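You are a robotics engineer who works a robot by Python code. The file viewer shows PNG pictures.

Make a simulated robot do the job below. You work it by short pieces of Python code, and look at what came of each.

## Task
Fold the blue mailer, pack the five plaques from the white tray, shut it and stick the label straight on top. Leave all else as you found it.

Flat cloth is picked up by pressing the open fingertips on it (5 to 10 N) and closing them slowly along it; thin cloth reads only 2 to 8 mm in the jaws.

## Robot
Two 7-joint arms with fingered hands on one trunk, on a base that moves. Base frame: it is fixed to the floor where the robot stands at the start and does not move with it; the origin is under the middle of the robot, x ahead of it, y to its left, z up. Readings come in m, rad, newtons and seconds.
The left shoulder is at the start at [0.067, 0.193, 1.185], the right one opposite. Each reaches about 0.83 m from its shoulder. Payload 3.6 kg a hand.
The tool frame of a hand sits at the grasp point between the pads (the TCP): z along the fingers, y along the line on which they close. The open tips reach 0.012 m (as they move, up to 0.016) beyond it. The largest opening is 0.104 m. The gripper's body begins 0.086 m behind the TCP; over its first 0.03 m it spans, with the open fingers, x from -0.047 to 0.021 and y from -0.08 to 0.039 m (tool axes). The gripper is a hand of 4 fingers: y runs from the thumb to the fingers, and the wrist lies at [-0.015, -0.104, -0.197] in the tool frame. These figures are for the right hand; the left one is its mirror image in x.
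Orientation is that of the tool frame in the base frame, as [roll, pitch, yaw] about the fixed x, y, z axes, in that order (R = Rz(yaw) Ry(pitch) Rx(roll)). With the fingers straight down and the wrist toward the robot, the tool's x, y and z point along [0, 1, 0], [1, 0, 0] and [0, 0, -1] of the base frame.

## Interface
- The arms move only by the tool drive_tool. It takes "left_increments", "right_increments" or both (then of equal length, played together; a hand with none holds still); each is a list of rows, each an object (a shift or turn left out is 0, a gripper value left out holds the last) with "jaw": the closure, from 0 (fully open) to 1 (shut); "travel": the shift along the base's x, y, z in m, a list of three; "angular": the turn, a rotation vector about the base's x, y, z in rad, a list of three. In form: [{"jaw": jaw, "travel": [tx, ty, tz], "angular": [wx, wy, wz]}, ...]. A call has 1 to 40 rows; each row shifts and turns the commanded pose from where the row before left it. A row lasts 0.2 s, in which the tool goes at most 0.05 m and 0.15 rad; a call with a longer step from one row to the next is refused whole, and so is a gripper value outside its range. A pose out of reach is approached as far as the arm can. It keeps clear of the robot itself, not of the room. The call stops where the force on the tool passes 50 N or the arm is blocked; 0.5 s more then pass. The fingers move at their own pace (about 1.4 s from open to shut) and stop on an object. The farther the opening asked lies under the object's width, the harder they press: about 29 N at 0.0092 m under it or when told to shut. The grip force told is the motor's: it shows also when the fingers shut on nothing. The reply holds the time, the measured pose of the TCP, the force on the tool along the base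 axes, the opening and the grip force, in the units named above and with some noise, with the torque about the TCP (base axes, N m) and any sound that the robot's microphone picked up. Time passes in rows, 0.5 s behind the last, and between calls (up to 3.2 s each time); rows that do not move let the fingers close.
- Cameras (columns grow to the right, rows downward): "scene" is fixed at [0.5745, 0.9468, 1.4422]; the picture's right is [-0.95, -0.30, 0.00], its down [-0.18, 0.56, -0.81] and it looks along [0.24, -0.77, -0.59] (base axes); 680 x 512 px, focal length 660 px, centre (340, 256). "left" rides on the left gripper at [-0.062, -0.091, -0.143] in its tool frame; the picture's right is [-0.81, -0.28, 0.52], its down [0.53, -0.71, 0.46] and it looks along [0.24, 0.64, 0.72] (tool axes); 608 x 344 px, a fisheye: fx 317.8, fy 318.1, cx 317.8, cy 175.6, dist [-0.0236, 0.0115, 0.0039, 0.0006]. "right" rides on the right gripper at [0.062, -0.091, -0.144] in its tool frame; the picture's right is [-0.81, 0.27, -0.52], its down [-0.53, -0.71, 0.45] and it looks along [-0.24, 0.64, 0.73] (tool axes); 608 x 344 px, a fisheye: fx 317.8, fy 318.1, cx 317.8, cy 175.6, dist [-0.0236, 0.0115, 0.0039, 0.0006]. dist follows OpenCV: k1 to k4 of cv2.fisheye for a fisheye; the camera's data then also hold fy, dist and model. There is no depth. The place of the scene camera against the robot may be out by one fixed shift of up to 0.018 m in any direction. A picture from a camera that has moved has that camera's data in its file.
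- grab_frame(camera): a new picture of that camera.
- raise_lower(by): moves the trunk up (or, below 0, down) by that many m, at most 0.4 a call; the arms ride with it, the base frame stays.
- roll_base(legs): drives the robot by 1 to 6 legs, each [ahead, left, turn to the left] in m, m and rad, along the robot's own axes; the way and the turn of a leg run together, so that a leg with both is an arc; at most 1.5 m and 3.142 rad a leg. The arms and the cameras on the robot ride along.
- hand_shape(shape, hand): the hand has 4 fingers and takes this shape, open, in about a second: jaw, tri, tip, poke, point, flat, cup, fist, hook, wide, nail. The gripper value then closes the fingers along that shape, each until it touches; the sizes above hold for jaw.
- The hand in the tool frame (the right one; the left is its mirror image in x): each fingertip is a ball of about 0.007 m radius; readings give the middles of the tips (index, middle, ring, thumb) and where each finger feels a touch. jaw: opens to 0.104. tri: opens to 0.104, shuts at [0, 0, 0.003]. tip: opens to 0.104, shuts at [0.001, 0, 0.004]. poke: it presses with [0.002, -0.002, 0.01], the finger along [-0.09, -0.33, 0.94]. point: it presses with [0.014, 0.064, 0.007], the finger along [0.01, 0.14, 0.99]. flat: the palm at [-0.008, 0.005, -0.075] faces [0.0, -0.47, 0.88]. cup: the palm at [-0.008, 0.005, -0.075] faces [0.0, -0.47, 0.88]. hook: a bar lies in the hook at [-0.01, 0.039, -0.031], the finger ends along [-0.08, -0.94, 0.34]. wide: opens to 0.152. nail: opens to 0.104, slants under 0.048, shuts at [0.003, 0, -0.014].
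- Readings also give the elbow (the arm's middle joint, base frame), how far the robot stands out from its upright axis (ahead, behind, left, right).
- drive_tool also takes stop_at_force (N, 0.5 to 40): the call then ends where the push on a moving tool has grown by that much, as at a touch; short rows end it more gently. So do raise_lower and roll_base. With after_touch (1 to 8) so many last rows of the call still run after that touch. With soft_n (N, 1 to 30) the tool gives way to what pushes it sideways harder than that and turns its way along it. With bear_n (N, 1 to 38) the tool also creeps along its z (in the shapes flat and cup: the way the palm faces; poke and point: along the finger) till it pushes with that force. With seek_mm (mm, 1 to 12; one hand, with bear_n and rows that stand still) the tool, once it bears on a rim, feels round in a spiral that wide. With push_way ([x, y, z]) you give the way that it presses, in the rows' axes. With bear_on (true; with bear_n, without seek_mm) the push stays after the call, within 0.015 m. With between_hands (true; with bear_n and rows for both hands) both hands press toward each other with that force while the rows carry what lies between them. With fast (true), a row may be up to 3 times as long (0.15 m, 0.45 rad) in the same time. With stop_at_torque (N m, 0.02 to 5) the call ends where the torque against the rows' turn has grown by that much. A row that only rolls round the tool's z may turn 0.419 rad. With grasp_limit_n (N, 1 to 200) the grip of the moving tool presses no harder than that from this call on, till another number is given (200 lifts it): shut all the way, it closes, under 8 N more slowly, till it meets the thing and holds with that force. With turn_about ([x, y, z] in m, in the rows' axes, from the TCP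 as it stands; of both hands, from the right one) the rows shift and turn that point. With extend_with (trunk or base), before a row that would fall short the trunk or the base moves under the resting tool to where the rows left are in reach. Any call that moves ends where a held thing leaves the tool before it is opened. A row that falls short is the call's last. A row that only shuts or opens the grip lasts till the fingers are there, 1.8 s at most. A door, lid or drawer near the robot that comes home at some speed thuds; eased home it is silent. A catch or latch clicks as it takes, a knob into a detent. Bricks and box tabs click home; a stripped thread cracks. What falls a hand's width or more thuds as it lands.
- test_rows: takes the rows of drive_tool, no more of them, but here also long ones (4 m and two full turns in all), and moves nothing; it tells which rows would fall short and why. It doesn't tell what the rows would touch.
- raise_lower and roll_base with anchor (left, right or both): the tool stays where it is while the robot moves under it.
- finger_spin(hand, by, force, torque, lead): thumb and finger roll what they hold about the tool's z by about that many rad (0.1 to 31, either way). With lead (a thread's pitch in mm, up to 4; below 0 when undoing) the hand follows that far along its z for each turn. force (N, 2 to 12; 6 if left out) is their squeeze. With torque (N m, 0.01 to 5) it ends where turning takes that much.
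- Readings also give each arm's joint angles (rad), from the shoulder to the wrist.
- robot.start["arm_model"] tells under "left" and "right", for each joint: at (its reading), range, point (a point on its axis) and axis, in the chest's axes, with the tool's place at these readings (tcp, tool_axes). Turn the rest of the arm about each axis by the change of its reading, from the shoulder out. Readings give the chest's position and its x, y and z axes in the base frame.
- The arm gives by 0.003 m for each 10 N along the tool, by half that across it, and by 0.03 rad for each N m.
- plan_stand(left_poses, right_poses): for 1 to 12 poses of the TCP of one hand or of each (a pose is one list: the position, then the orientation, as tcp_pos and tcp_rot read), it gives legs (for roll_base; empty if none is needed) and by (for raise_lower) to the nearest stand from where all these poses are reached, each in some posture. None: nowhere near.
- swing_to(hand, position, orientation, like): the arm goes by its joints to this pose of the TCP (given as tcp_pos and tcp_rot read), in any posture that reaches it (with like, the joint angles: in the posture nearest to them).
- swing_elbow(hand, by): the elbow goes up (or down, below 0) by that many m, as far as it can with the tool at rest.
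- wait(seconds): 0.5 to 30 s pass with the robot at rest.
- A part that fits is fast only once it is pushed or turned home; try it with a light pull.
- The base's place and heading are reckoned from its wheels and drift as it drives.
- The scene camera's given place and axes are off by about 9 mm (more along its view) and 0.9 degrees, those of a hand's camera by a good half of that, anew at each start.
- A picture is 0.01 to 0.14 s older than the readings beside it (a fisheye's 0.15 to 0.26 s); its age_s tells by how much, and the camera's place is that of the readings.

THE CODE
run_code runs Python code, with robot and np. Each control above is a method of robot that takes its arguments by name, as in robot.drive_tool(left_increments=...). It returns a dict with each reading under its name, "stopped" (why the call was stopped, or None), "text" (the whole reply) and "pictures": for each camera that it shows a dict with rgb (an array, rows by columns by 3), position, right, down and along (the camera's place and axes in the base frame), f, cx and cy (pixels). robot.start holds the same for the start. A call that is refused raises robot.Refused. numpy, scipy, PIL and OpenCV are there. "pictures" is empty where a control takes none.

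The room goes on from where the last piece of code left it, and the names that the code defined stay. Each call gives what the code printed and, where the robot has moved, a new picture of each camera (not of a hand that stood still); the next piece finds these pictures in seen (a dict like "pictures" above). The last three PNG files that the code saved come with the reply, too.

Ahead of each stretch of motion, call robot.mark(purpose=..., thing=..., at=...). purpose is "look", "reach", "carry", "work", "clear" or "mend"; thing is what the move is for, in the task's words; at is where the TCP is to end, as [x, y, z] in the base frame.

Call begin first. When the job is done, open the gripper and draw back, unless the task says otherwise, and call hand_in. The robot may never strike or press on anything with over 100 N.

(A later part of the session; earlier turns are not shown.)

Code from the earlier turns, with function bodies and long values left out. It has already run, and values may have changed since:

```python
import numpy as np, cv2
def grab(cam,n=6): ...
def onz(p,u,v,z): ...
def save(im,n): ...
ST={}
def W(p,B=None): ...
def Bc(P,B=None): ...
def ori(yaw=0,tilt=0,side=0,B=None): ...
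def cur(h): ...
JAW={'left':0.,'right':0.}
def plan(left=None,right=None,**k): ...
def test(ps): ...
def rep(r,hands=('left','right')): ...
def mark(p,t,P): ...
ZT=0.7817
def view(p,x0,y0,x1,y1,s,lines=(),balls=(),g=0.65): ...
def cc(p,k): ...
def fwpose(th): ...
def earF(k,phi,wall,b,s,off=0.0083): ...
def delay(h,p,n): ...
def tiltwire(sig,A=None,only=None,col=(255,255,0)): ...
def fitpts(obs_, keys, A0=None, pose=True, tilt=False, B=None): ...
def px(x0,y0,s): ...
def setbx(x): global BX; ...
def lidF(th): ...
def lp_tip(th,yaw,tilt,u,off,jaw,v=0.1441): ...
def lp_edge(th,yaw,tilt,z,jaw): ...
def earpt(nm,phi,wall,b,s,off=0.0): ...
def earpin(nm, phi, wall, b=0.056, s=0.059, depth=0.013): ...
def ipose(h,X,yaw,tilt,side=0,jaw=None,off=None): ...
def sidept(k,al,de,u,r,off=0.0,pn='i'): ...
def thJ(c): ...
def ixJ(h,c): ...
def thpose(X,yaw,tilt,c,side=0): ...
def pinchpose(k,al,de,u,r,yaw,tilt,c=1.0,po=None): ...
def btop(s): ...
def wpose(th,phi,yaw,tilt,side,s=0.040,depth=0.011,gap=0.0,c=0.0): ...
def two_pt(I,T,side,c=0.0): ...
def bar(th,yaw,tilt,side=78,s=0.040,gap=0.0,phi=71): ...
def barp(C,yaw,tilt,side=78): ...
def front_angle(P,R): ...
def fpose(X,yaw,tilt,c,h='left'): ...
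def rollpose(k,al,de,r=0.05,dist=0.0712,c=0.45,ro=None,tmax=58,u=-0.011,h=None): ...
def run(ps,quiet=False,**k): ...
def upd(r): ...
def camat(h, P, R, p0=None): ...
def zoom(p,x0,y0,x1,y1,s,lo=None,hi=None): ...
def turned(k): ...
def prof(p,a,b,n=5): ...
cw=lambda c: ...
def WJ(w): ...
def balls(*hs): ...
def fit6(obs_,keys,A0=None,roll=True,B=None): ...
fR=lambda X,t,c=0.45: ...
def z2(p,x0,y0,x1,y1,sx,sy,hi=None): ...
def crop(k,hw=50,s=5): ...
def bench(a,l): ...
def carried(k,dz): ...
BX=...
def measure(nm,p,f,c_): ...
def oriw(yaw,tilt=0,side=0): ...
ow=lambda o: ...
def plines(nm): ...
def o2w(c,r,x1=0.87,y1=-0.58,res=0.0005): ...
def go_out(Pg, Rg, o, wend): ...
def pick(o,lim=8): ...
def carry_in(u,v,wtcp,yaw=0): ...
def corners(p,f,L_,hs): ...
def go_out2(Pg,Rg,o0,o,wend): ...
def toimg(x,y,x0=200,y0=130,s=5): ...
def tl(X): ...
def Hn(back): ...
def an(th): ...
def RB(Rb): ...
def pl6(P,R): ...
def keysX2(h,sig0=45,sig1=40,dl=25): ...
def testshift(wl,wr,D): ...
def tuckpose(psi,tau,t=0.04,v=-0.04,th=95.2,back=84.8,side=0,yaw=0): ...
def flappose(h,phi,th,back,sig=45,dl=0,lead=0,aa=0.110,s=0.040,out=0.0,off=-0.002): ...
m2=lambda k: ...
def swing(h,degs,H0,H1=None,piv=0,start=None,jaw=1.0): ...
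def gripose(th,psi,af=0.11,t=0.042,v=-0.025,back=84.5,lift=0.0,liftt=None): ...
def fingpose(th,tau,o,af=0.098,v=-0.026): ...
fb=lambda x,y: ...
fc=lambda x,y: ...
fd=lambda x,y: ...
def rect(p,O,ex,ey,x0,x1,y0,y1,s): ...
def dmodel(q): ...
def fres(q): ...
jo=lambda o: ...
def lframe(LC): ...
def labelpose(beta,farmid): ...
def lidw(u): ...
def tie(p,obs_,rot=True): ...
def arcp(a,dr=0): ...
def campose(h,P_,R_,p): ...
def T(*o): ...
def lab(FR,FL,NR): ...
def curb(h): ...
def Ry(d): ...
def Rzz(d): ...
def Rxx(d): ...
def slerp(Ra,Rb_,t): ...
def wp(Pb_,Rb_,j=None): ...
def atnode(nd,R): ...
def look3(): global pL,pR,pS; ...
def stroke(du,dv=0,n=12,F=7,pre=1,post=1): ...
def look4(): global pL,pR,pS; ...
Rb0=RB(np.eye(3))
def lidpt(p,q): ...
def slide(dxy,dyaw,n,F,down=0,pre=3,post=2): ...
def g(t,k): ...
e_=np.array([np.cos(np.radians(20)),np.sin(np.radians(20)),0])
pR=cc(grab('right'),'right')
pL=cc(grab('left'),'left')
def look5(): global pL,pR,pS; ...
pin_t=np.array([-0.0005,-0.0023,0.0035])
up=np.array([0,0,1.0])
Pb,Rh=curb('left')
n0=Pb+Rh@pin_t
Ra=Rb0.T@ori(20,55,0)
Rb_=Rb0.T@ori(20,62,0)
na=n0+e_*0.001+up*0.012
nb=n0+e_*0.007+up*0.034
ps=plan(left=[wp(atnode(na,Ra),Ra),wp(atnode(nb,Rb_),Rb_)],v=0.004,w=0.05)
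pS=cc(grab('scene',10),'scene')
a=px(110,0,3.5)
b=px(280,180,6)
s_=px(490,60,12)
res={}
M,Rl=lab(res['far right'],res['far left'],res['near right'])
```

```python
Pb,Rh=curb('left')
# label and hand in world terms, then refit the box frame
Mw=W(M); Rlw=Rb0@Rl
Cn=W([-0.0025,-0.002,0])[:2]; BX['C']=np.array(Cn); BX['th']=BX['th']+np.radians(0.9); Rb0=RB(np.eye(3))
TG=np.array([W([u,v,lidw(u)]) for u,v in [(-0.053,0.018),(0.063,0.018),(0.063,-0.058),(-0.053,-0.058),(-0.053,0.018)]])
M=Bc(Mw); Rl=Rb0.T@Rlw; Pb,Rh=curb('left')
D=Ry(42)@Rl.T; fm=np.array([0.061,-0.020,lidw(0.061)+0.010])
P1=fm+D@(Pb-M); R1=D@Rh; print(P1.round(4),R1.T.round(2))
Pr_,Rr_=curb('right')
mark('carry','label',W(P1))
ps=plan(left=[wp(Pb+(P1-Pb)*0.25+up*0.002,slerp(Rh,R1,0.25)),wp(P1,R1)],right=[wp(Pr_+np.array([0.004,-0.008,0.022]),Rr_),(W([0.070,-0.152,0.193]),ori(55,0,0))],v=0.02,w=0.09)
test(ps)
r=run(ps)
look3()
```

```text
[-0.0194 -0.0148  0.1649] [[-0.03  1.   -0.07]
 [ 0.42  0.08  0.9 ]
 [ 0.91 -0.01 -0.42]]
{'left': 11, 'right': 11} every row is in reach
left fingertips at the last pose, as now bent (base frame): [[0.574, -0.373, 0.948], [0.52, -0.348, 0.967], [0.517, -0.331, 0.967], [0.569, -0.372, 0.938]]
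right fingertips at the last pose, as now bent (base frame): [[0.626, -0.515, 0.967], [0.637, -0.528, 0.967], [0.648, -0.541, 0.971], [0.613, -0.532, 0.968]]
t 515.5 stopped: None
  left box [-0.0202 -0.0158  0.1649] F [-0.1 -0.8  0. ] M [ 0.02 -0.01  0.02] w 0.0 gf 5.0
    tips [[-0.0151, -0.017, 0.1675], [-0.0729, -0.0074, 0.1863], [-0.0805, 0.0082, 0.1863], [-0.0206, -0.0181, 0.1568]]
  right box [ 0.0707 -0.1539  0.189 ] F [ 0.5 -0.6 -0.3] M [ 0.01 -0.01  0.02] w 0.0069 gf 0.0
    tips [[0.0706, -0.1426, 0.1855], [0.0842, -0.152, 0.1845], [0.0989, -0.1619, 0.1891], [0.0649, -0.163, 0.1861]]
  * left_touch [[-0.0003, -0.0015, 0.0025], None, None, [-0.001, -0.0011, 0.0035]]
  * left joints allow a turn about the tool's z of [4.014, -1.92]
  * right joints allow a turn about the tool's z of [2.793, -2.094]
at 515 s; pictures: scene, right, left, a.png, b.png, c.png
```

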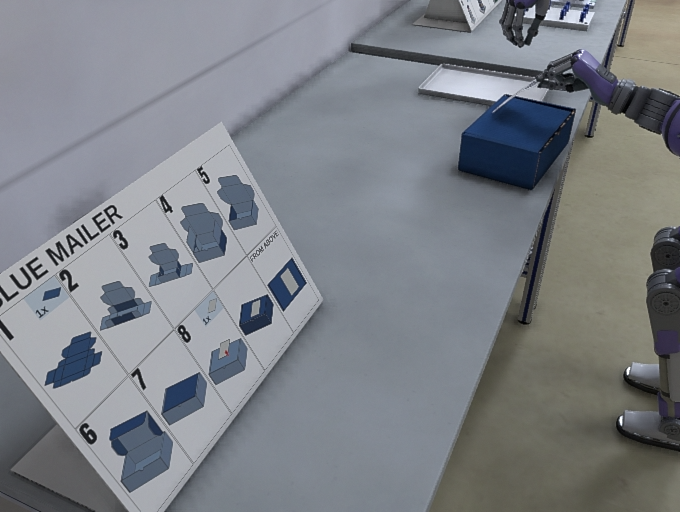

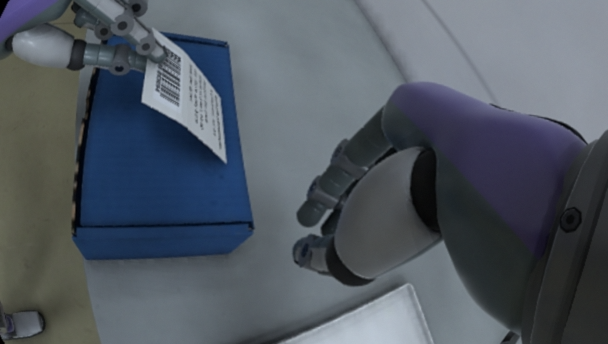

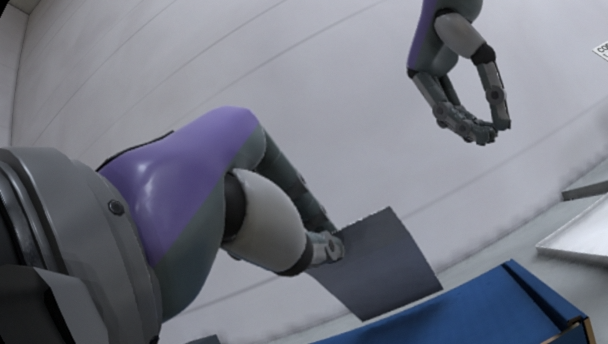

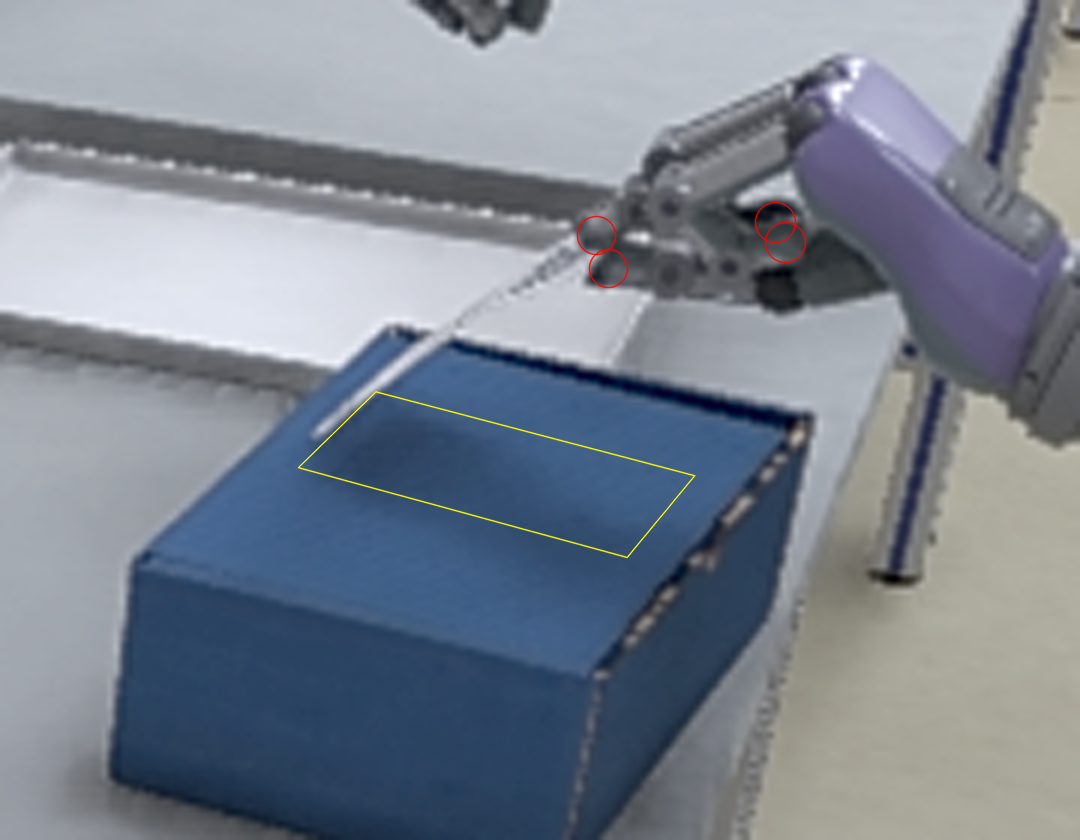

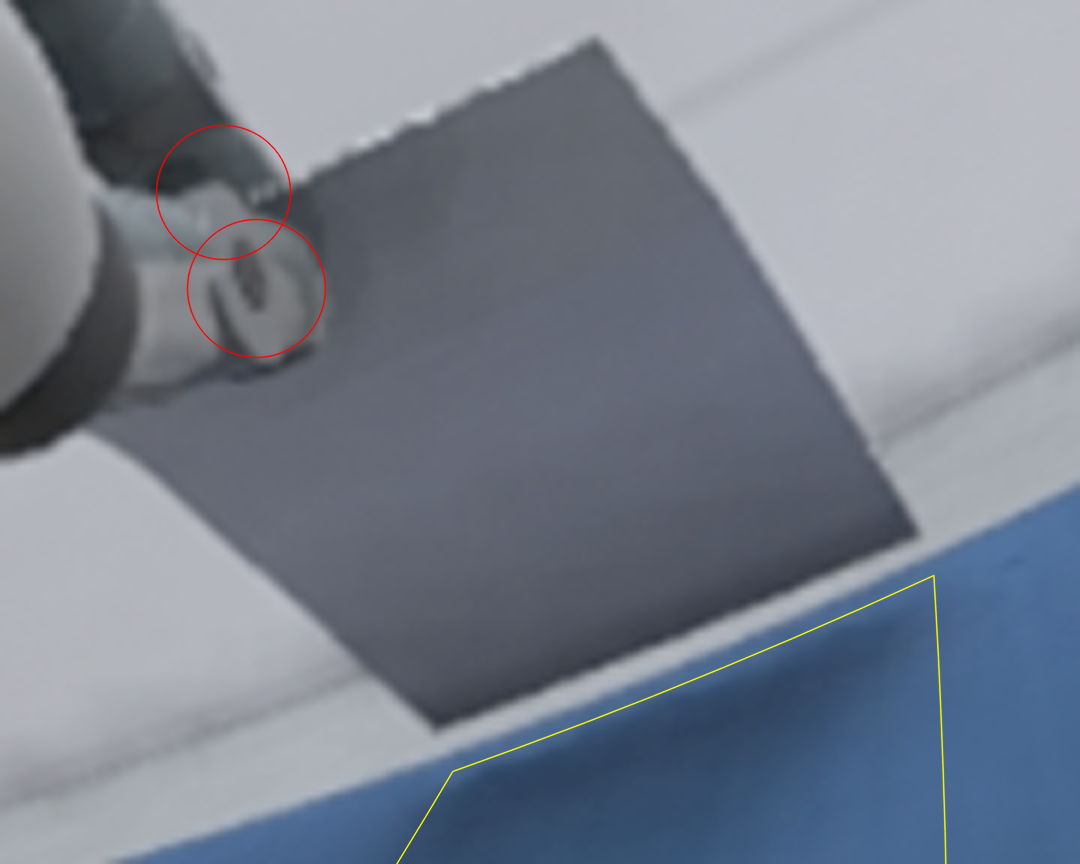

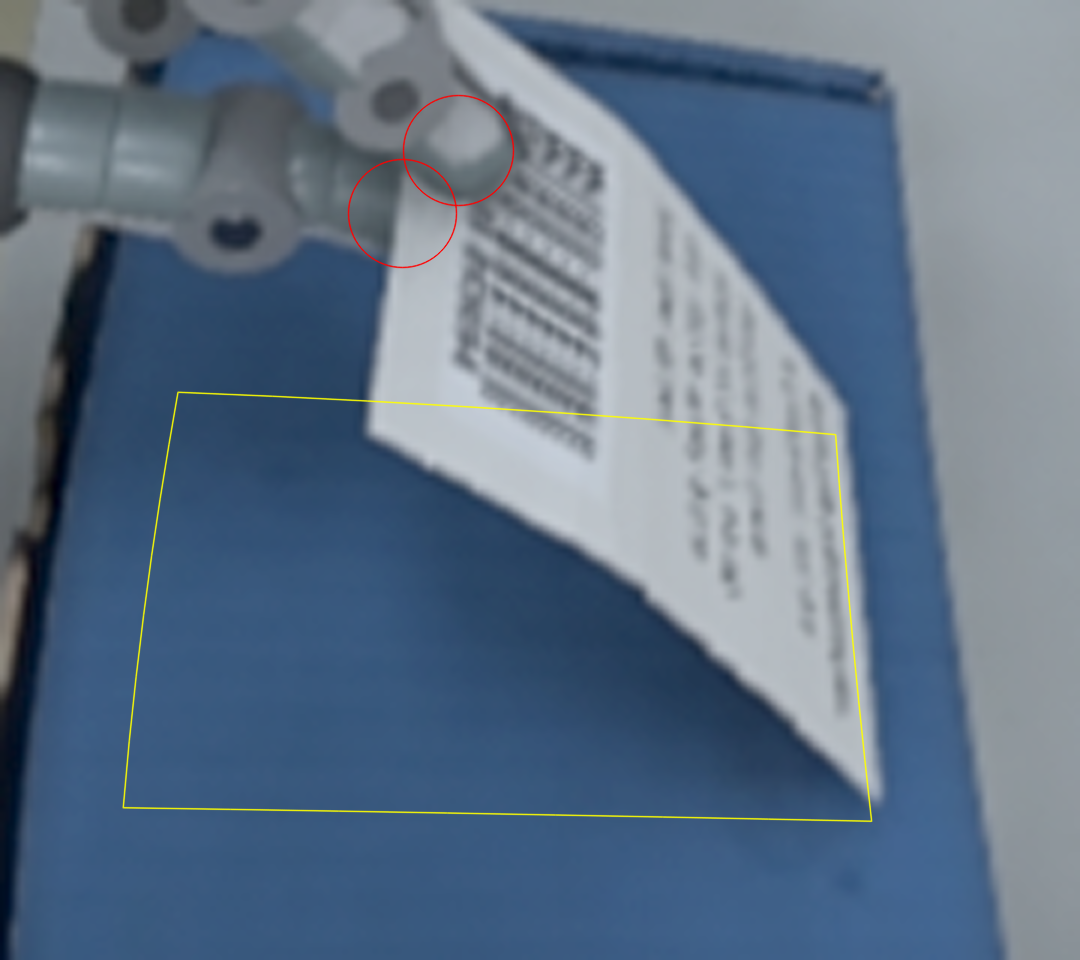

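```python
a=px(80,30,6); b=px(290,200,6)
for nm,o in [('far right',[(pR,a(883,805)),(pL,b(921,536))]),('far left',[(pR,a(847,408)),(pL,b(436,733))]),('near right',[(pR,a(366,434)),(pL,b(598,36))])]:
    r=T(*o); res[nm]=Bc(r[0]); print(nm,Bc(r[0]).round(4),r[1])
M,Rl=lab(res['far right'],res['far left'],res['near right'])
for q in [a(893,100),a(945,550),a(1005,955)]: print('hinge edge',Bc(onz(pR,*q,ZT+0.081)).round(4))
for q in [a(118,250),a(55,580),a(14,940)]: print('front edge',Bc(onz(pR,*q,ZT+lidw(-0.07))).round(4))
for q in [a(560,65),a(865,105)]: print('left edge',lidpt(pR,q).round(4))
Pb,Rh=curb('left'); n0=Pb+Rh@pin_t; print('pinch',n0.round(4),'in label',(Rl.T@(n0-M)).round(4))
```

```text
far right [ 0.0629 -0.0586  0.087 ] [0.0001, 0.0001]
far left [0.0629 0.018  0.0877] [0.0003, 0.0003]
near right [-0.0219 -0.0597  0.1643] [0.0005, 0.0005]
len 0.1147 0.0766 angle 89.7 e1 [ 0.739  0.01  -0.673] e2 [0.001 1.    0.009]
hinge edge [0.0797 0.111  0.081 ]
hinge edge [ 0.0813 -0.0048  0.081 ]
hinge edge [ 0.0821 -0.0803  0.081 ]
front edge [-0.0693  0.0493  0.075 ]
front edge [-0.0685 -0.0195  0.075 ]
front edge [-0.0682 -0.0786  0.075 ]
left edge [0.0092 0.1077 0.0785]
left edge [0.0733 0.1073 0.0813]
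pinch [-0.018  -0.0165  0.1614] in label [-0.1096  0.0047  0.0002]
at 515 s; pictures: none, as the robot has not moved
```

```python
R2=Rzz(0.5)@Rh
nds=[(-0.0205,-0.0175,0.154),(-0.035,-0.0175,0.131),(-0.0425,-0.0175,0.100)]
mark('carry','label',W(atnode(nds[-1],R2)))
ps=plan(left=[wp(atnode(n_,R2),R2) for n_ in nds],v=0.008,w=0.06)
r=run(ps,stop_at_force=5)
look3()
```

```text
t 518.6 stopped: None
  left box [-0.0448 -0.0165  0.1039] F [-0.  -1.1  0.5] M [-0.02  0.03 -0.03] w 0.0 gf 5.0
    tips [[-0.0397, -0.0177, 0.1065], [-0.0977, -0.0085, 0.1252], [-0.1053, 0.007, 0.1252], [-0.0453, -0.0172, 0.0961]]
  * left_touch [[-0.0009, -0.0005, 0.0024], None, None, [-0.0012, -0.0015, 0.0032]]
  * left joints allow a turn about the tool's z of [3.665, -2.094]
at 519 s; pictures: scene, left, a.png, b.png, c.png
```

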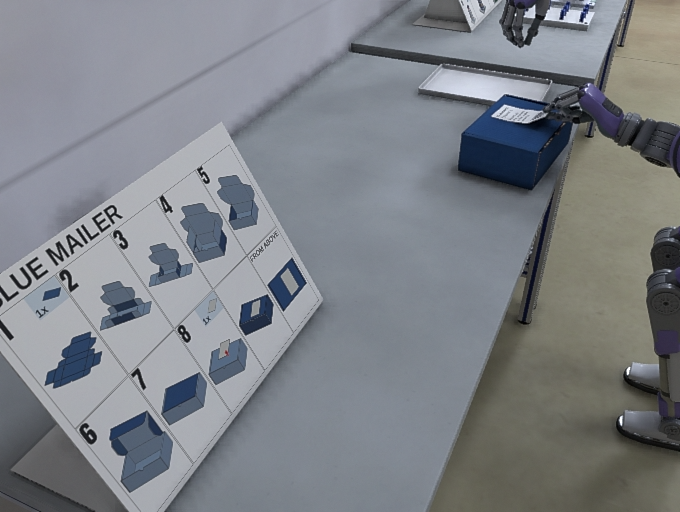

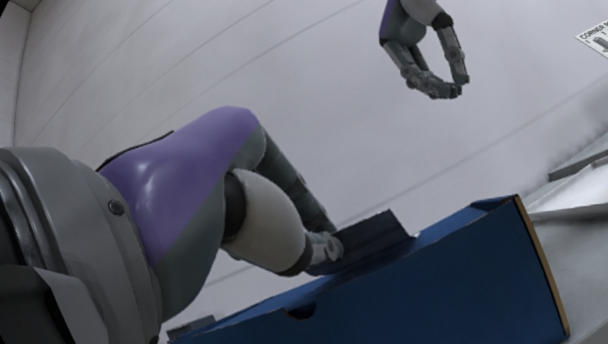

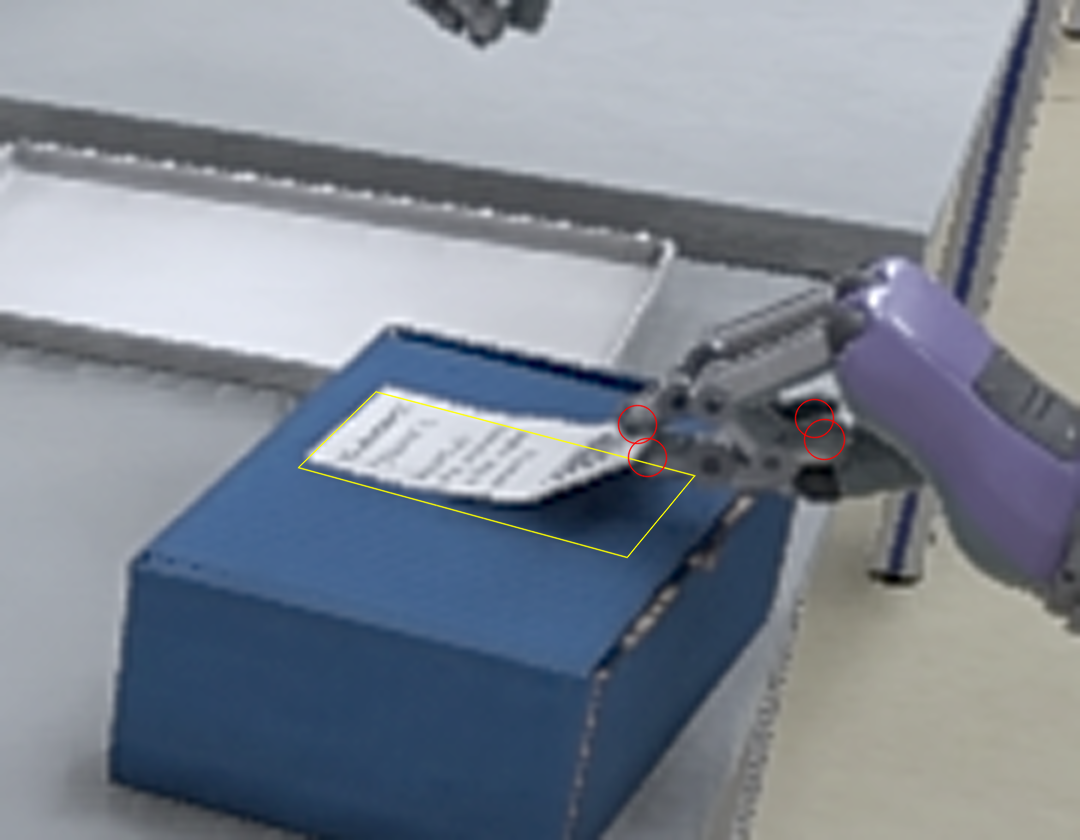

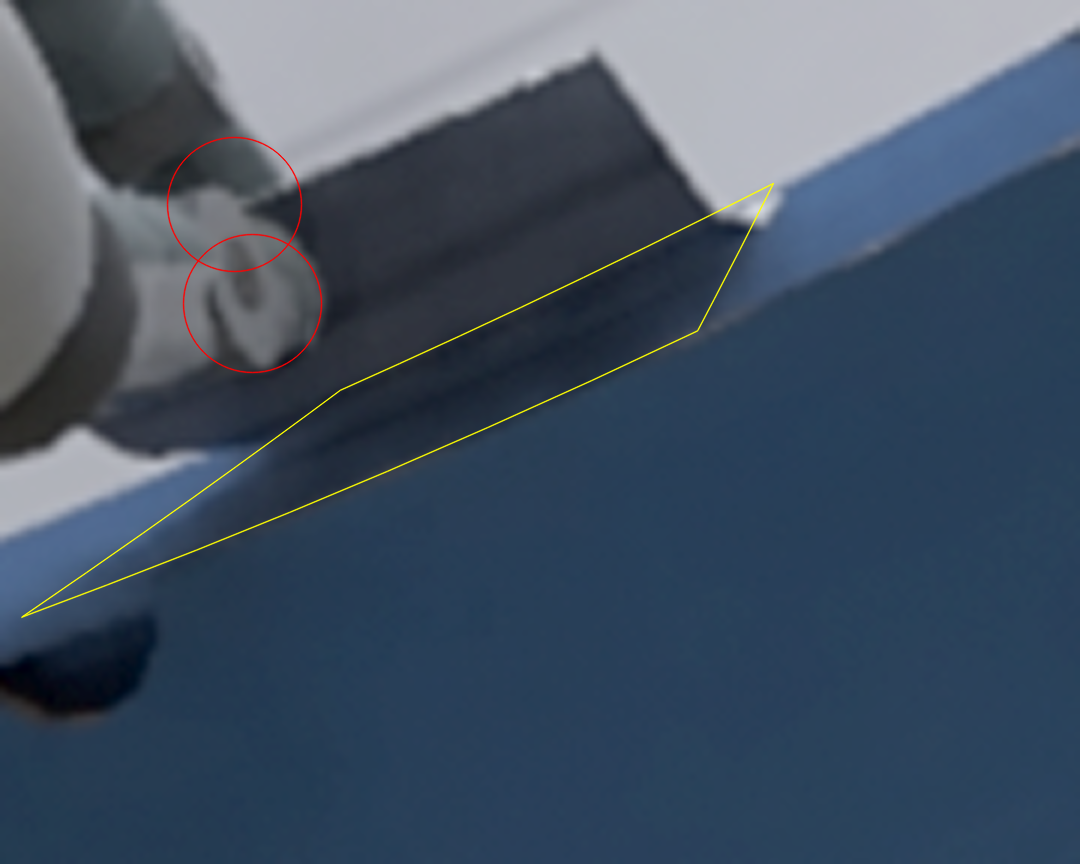

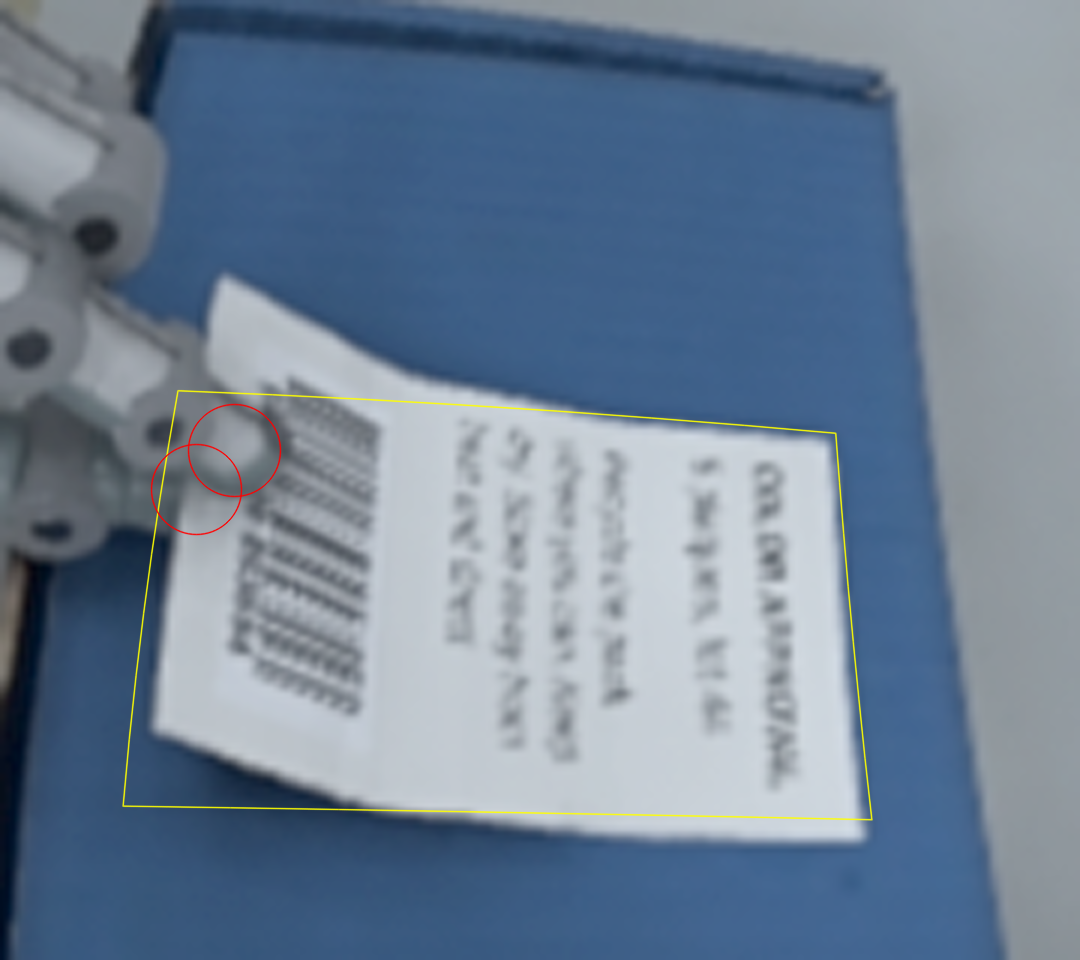

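```python
Rr=ori(90,0,-1.5); Pr=np.array([0.040,-0.022,0.097])
mark('reach','label',W(Pr))
ps=plan(right=[(W([0.048,-0.045,0.130]),ori(85,0,-1)),(W(Pr+np.array([0,0,0.002])),Rr),(W(Pr),Rr)],v=0.022,w=0.12)
r=run(ps,quiet=True)
Pr_,_=curb('right'); print(Pr_.round(4), curb('left')[0].round(4))
d=Rb0@np.array([Pr[0]-Pr_[0],Pr[1]-Pr_[1],0.0935-Pr_[2]])
mark('work','label',W([0.040,-0.022,0.091]))
r=upd(robot.drive_tool(right_increments=[{'travel':list(d)}]+[{} for _ in range(6)],bear_n=6,push_way=[0,0,-1])); rep(r,('right',))
def look6():
    global pR,pS,pL
    pR=cc(grab('right'),'right'); pS=cc(grab('scene',8),'scene'); pL=cc(grab('left'),'left')
    save(view(pL,290,170,470,300,6,g=0.5),'b.png')
    save(view(pR,100,90,420,344,4,lines=[TG]),'c.png')
    save(view(pS,470,80,580,150,10,lines=[TG]),'a.png')
look6()
```

```text
[ 0.0388 -0.0198  0.0959] [-0.0448 -0.016   0.1039]
t 522.5 stopped: None
  right box [ 0.0411 -0.0216  0.0913] F [ 1.1 -0.6  6.7] M [-0.12 -0.01 -0.02] w 0.0043 gf 0.1
    tips [[0.0346, -0.0124, 0.0877], [0.0512, -0.0122, 0.0871], [0.0688, -0.012, 0.0922], [0.0416, -0.0323, 0.0884]]
  * left_mean force [0.49, 0.2, -0.11]
  * left_touch [[-0.0006, -0.0006, 0.0038], None, None, [-0.0011, -0.0016, 0.0036]]
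  * right_mean force [-0.11, -0.57, 5.62]
  * right_touch [None, None, None, [0.0028, -0.0144, 0.0121]]
  * right joints allow a turn about the tool's z of [2.094, -0.698]
at 523 s; pictures: scene, right, b.png, c.png, a.png
```

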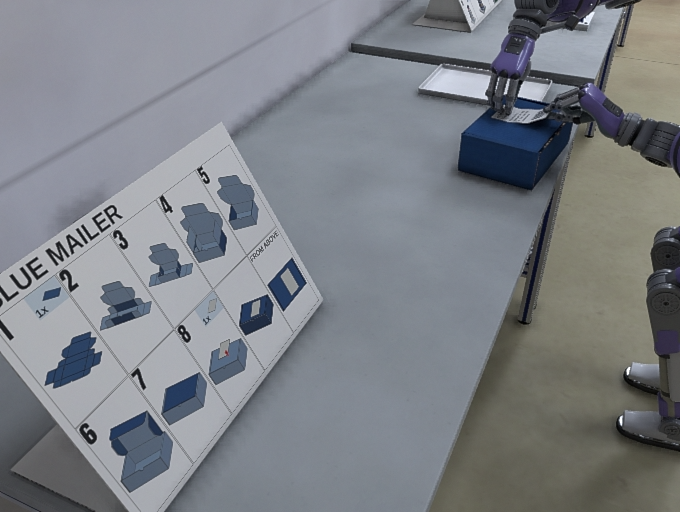

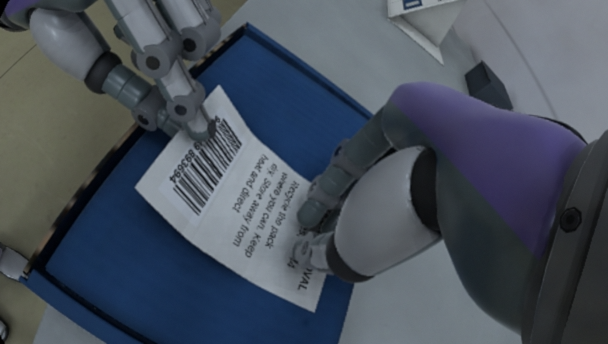

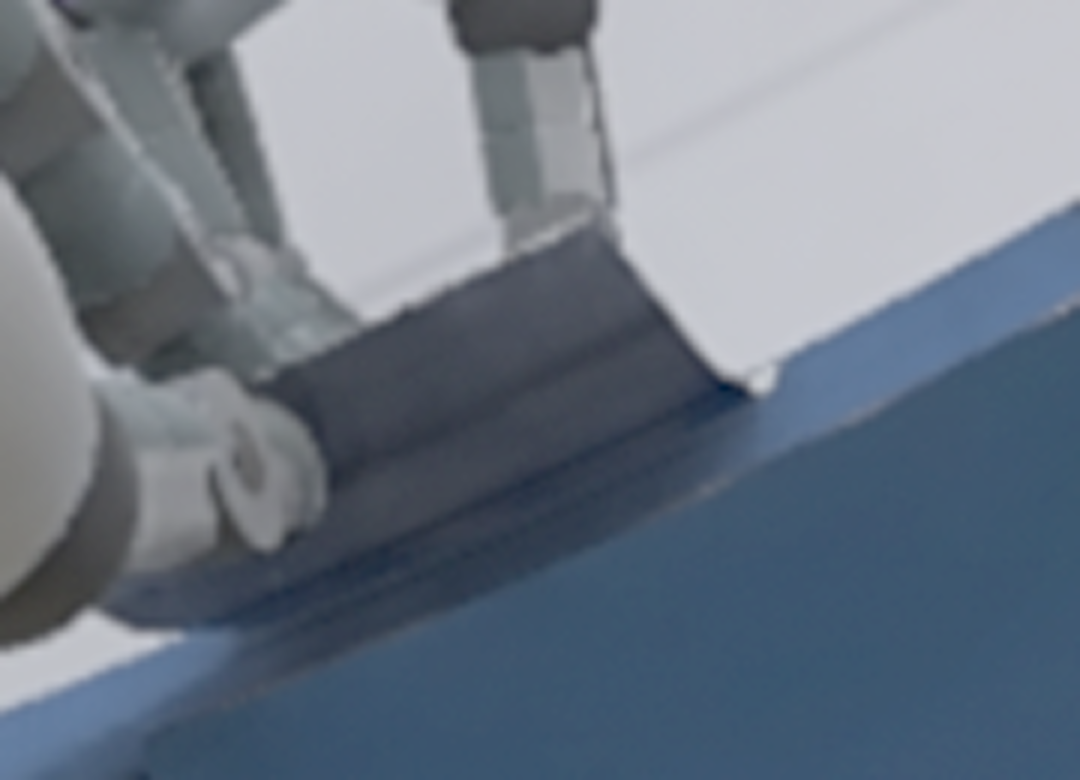

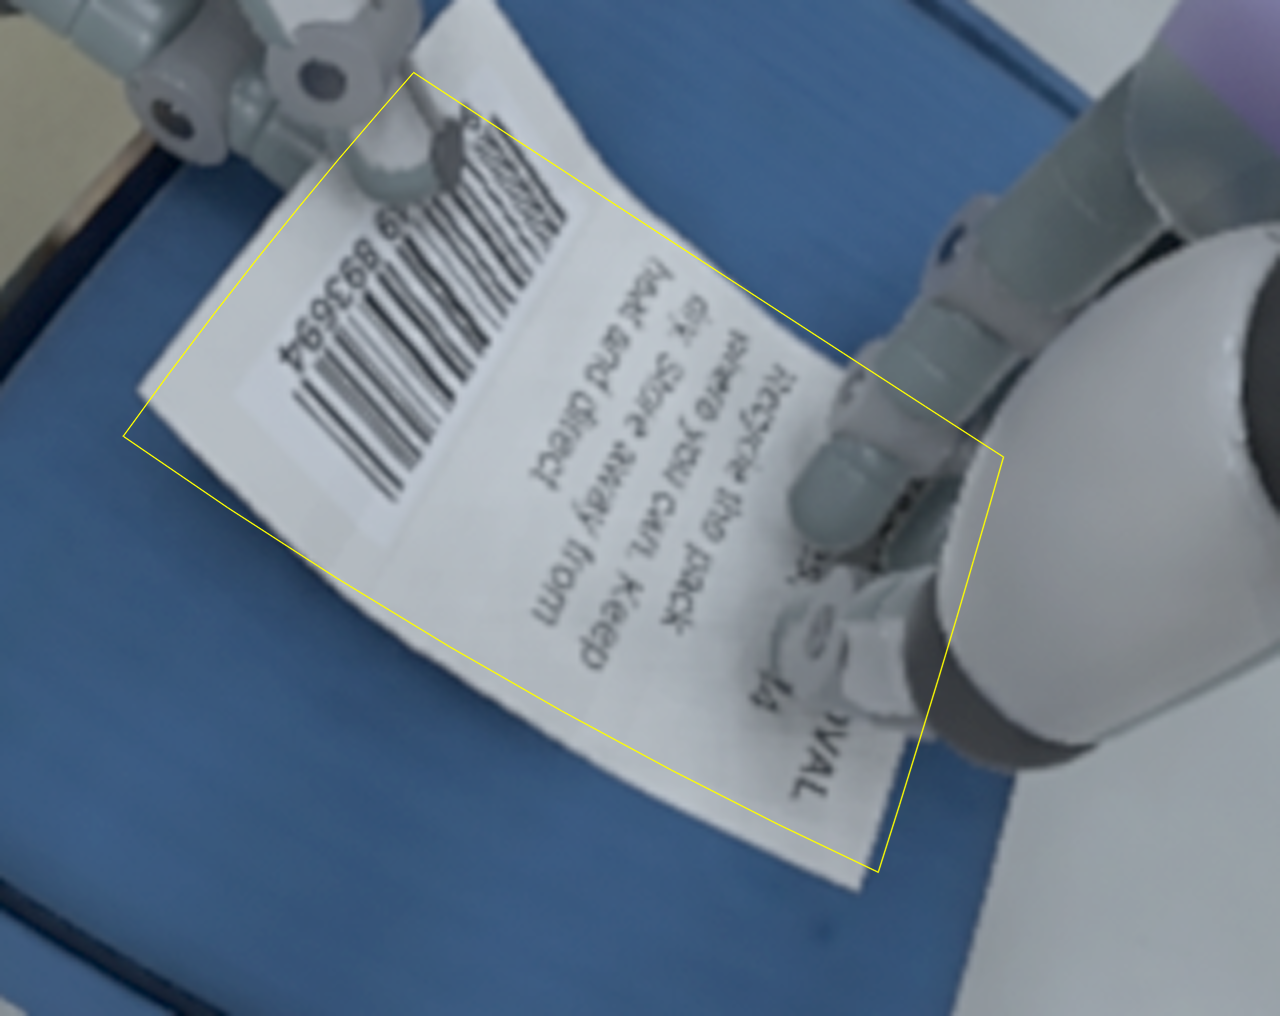

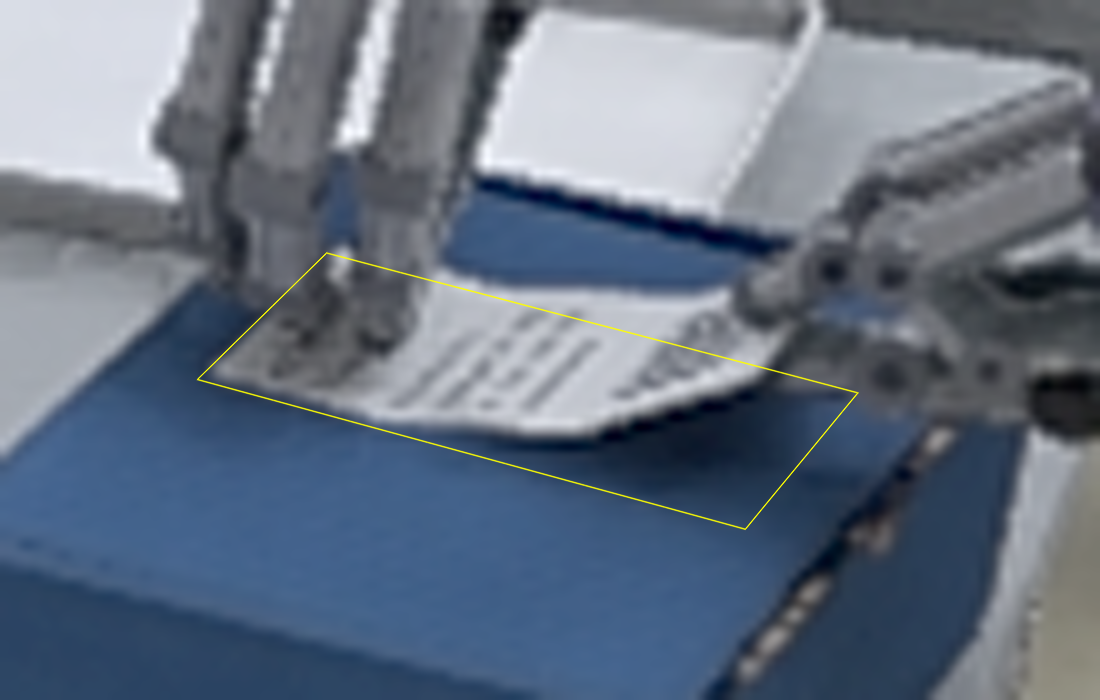

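```python
def spread(F=6,o0=0.005,o1=0.046,n=6,tilt=0.4):
    R=cur('right')[1]; tv=R[:,0]*np.radians(tilt)
    if np.cross(tv,R[:,1])[2]*tilt>0: tv=-tv
    rows=[]
    for i in range(n):
        rows.append({'jaw':float(ow(o0+(o1-o0)*(i+1)/n)),'angular':list(tv/n),'travel':[0,0,-0.00001]})
    rows+=[{}]
    r=upd(robot.drive_tool(right_increments=rows,bear_n=F,push_way=[0,0,-1])); JAW['right']=float(ow(o1)); rep(r,('right',)); return r
mark('work','label',W([0.041,-0.022,0.091]))
r=spread()
look6()
```

```text
t 524.4 stopped: None
  right box [ 0.0406 -0.021   0.0907] F [-0.3  1.6  4.4] M [ 0.13  0.03 -0.01] w 0.0453 gf 19.3
    tips [[0.034, 0.0115, 0.0865], [0.0515, 0.012, 0.0879], [0.0687, 0.0087, 0.0914], [0.0394, -0.0446, 0.0888]]
  * left_touch [[-0.0009, -0.0005, 0.0038], None, None, [-0.001, -0.0008, 0.0042]]
  * right_touch [[0.0101, 0.0341, 0.0128], None, None, None]
  * right joints allow a turn about the tool's z of [1.92, -0.698]
at 524 s; pictures: scene, right, b.png, c.png, a.png
```

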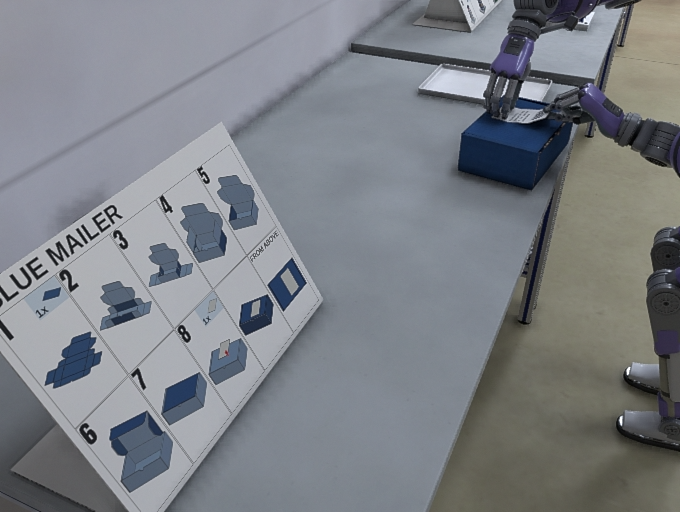

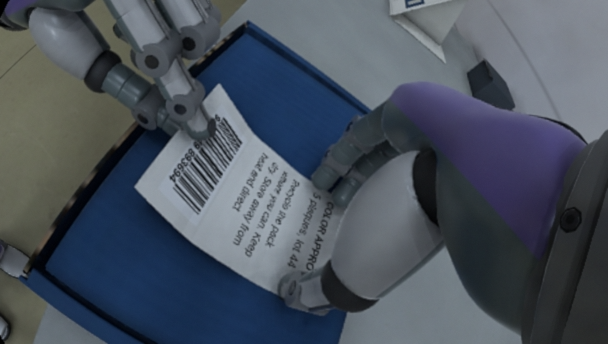

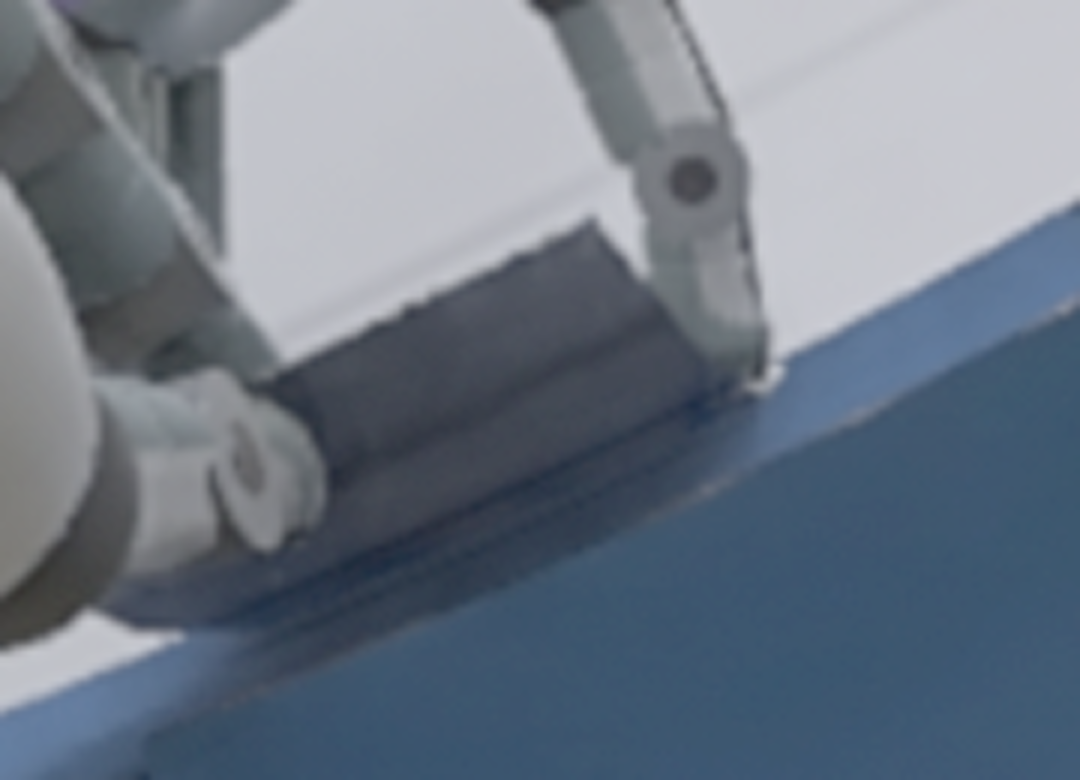

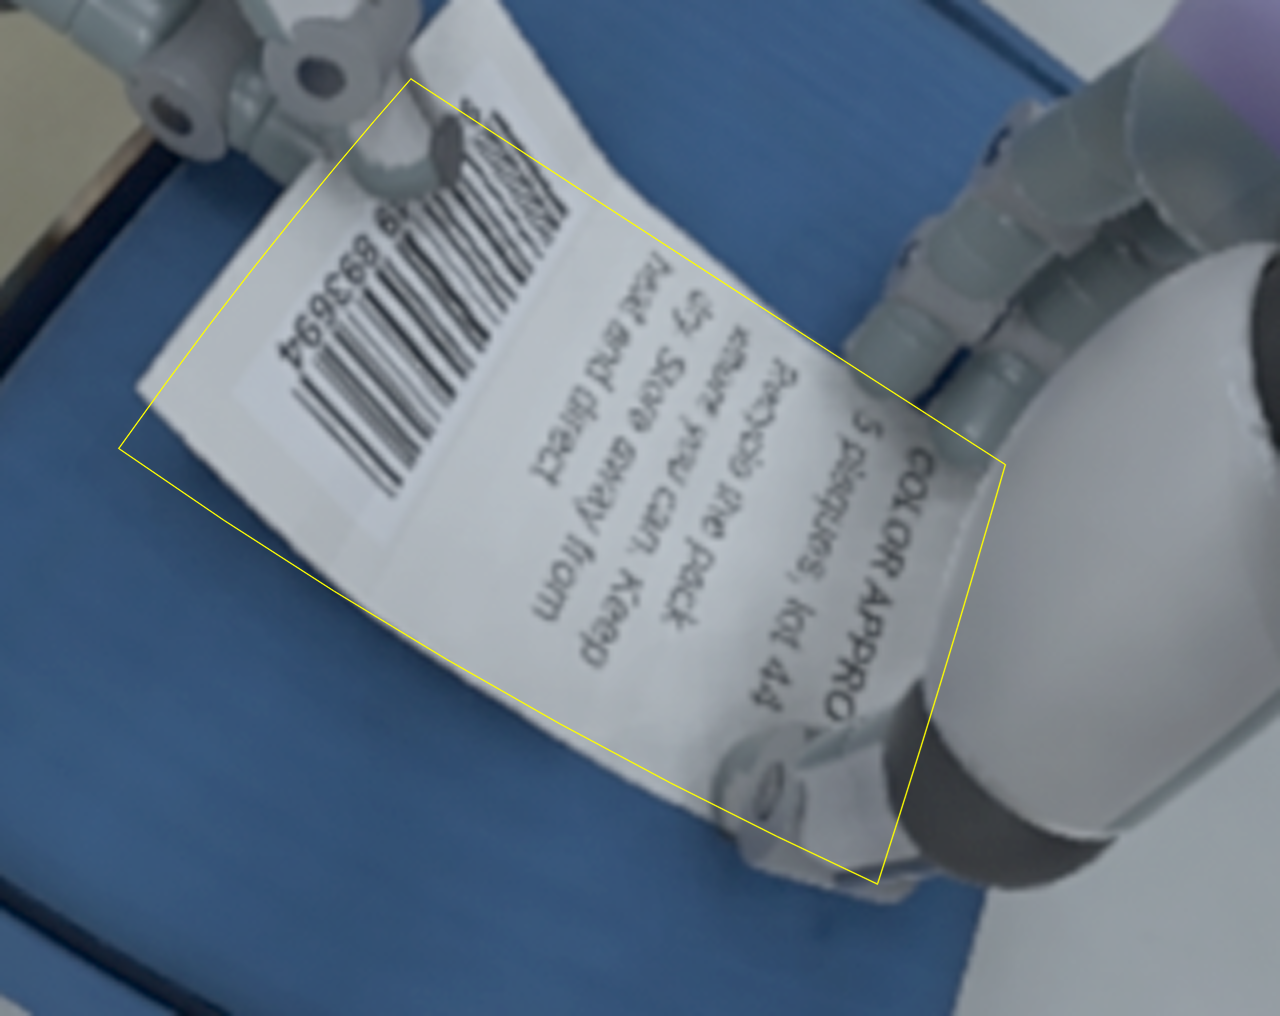

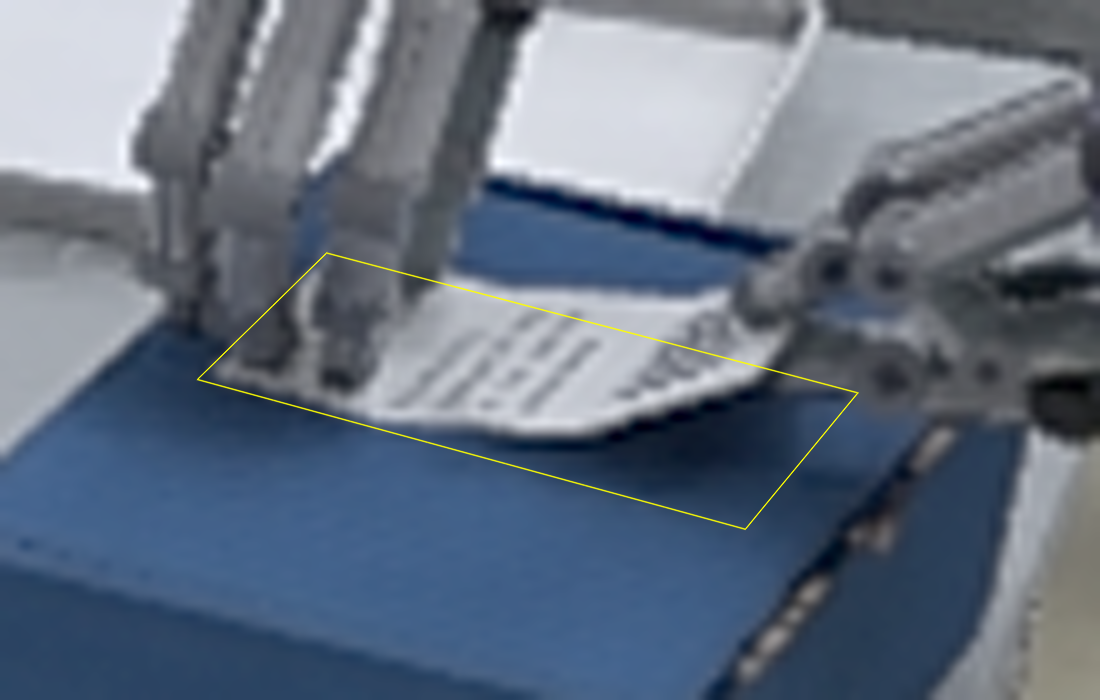

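```python
Pr_,Rr_=curb('right'); Pb,Rh=curb('left'); n0=Pb+Rh@pin_t; print(n0.round(4))
Rr=ori(90,0,-1.5); Pr=np.array([0.003,-0.022,0.0965])
nd=np.array([-0.0420,n0[1],0.0968])
mark('work','label',W([0.003,-0.022,0.089]))
ps=plan(left=[wp(atnode(nd,Rh),Rh)],right=[wp(Pr_+np.array([-0.003,0,0.007]),Rr_,JAW['right']),(W([0.012,-0.022,0.102]),Rr,ow(0.012)),(W(Pr),Rr,ow(0.005))],v=0.007)
r=run(ps,quiet=True)
Pr_,_=curb('right'); print(Pr_.round(4), (curb('left')[0]+Rh@pin_t).round(4))
d=Rb0@np.array([Pr[0]-Pr_[0],Pr[1]-Pr_[1],0.0915-Pr_[2]])
r=upd(robot.drive_tool(right_increments=[{'travel':list(d)}]+[{} for _ in range(6)],bear_n=6,push_way=[0,0,-1])); rep(r,('right',))
look6()
```

```text
[-0.0432 -0.017   0.1006]
[ 0.0046 -0.023   0.0959] [-0.0424 -0.0181  0.0956]
t 528.2 stopped: None
  right box [ 0.0026 -0.0207  0.0898] F [-1.   0.4  6. ] M [-0.05  0.06 -0.02] w 0.0037 gf 0.0
    tips [[-0.0032, -0.0119, 0.085], [0.0134, -0.0114, 0.086], [0.0306, -0.0107, 0.091], [0.0029, -0.0309, 0.0867]]
  * left_mean force [0.03, 0.19, 0.08]
  * left_touch [[-0.0007, -0.0005, 0.0029], None, None, [-0.001, -0.0024, 0.0047]]
  * right_mean force [-0.71, 0.01, 6.04]
  * right_touch [[0.0101, 0.0106, 0.0121], None, None, [0.0037, -0.0132, 0.0121]]
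  * right joints allow a turn about the tool's z of [2.094, -1.047]
at 528 s; pictures: scene, right, left, b.png, c.png, a.png
```

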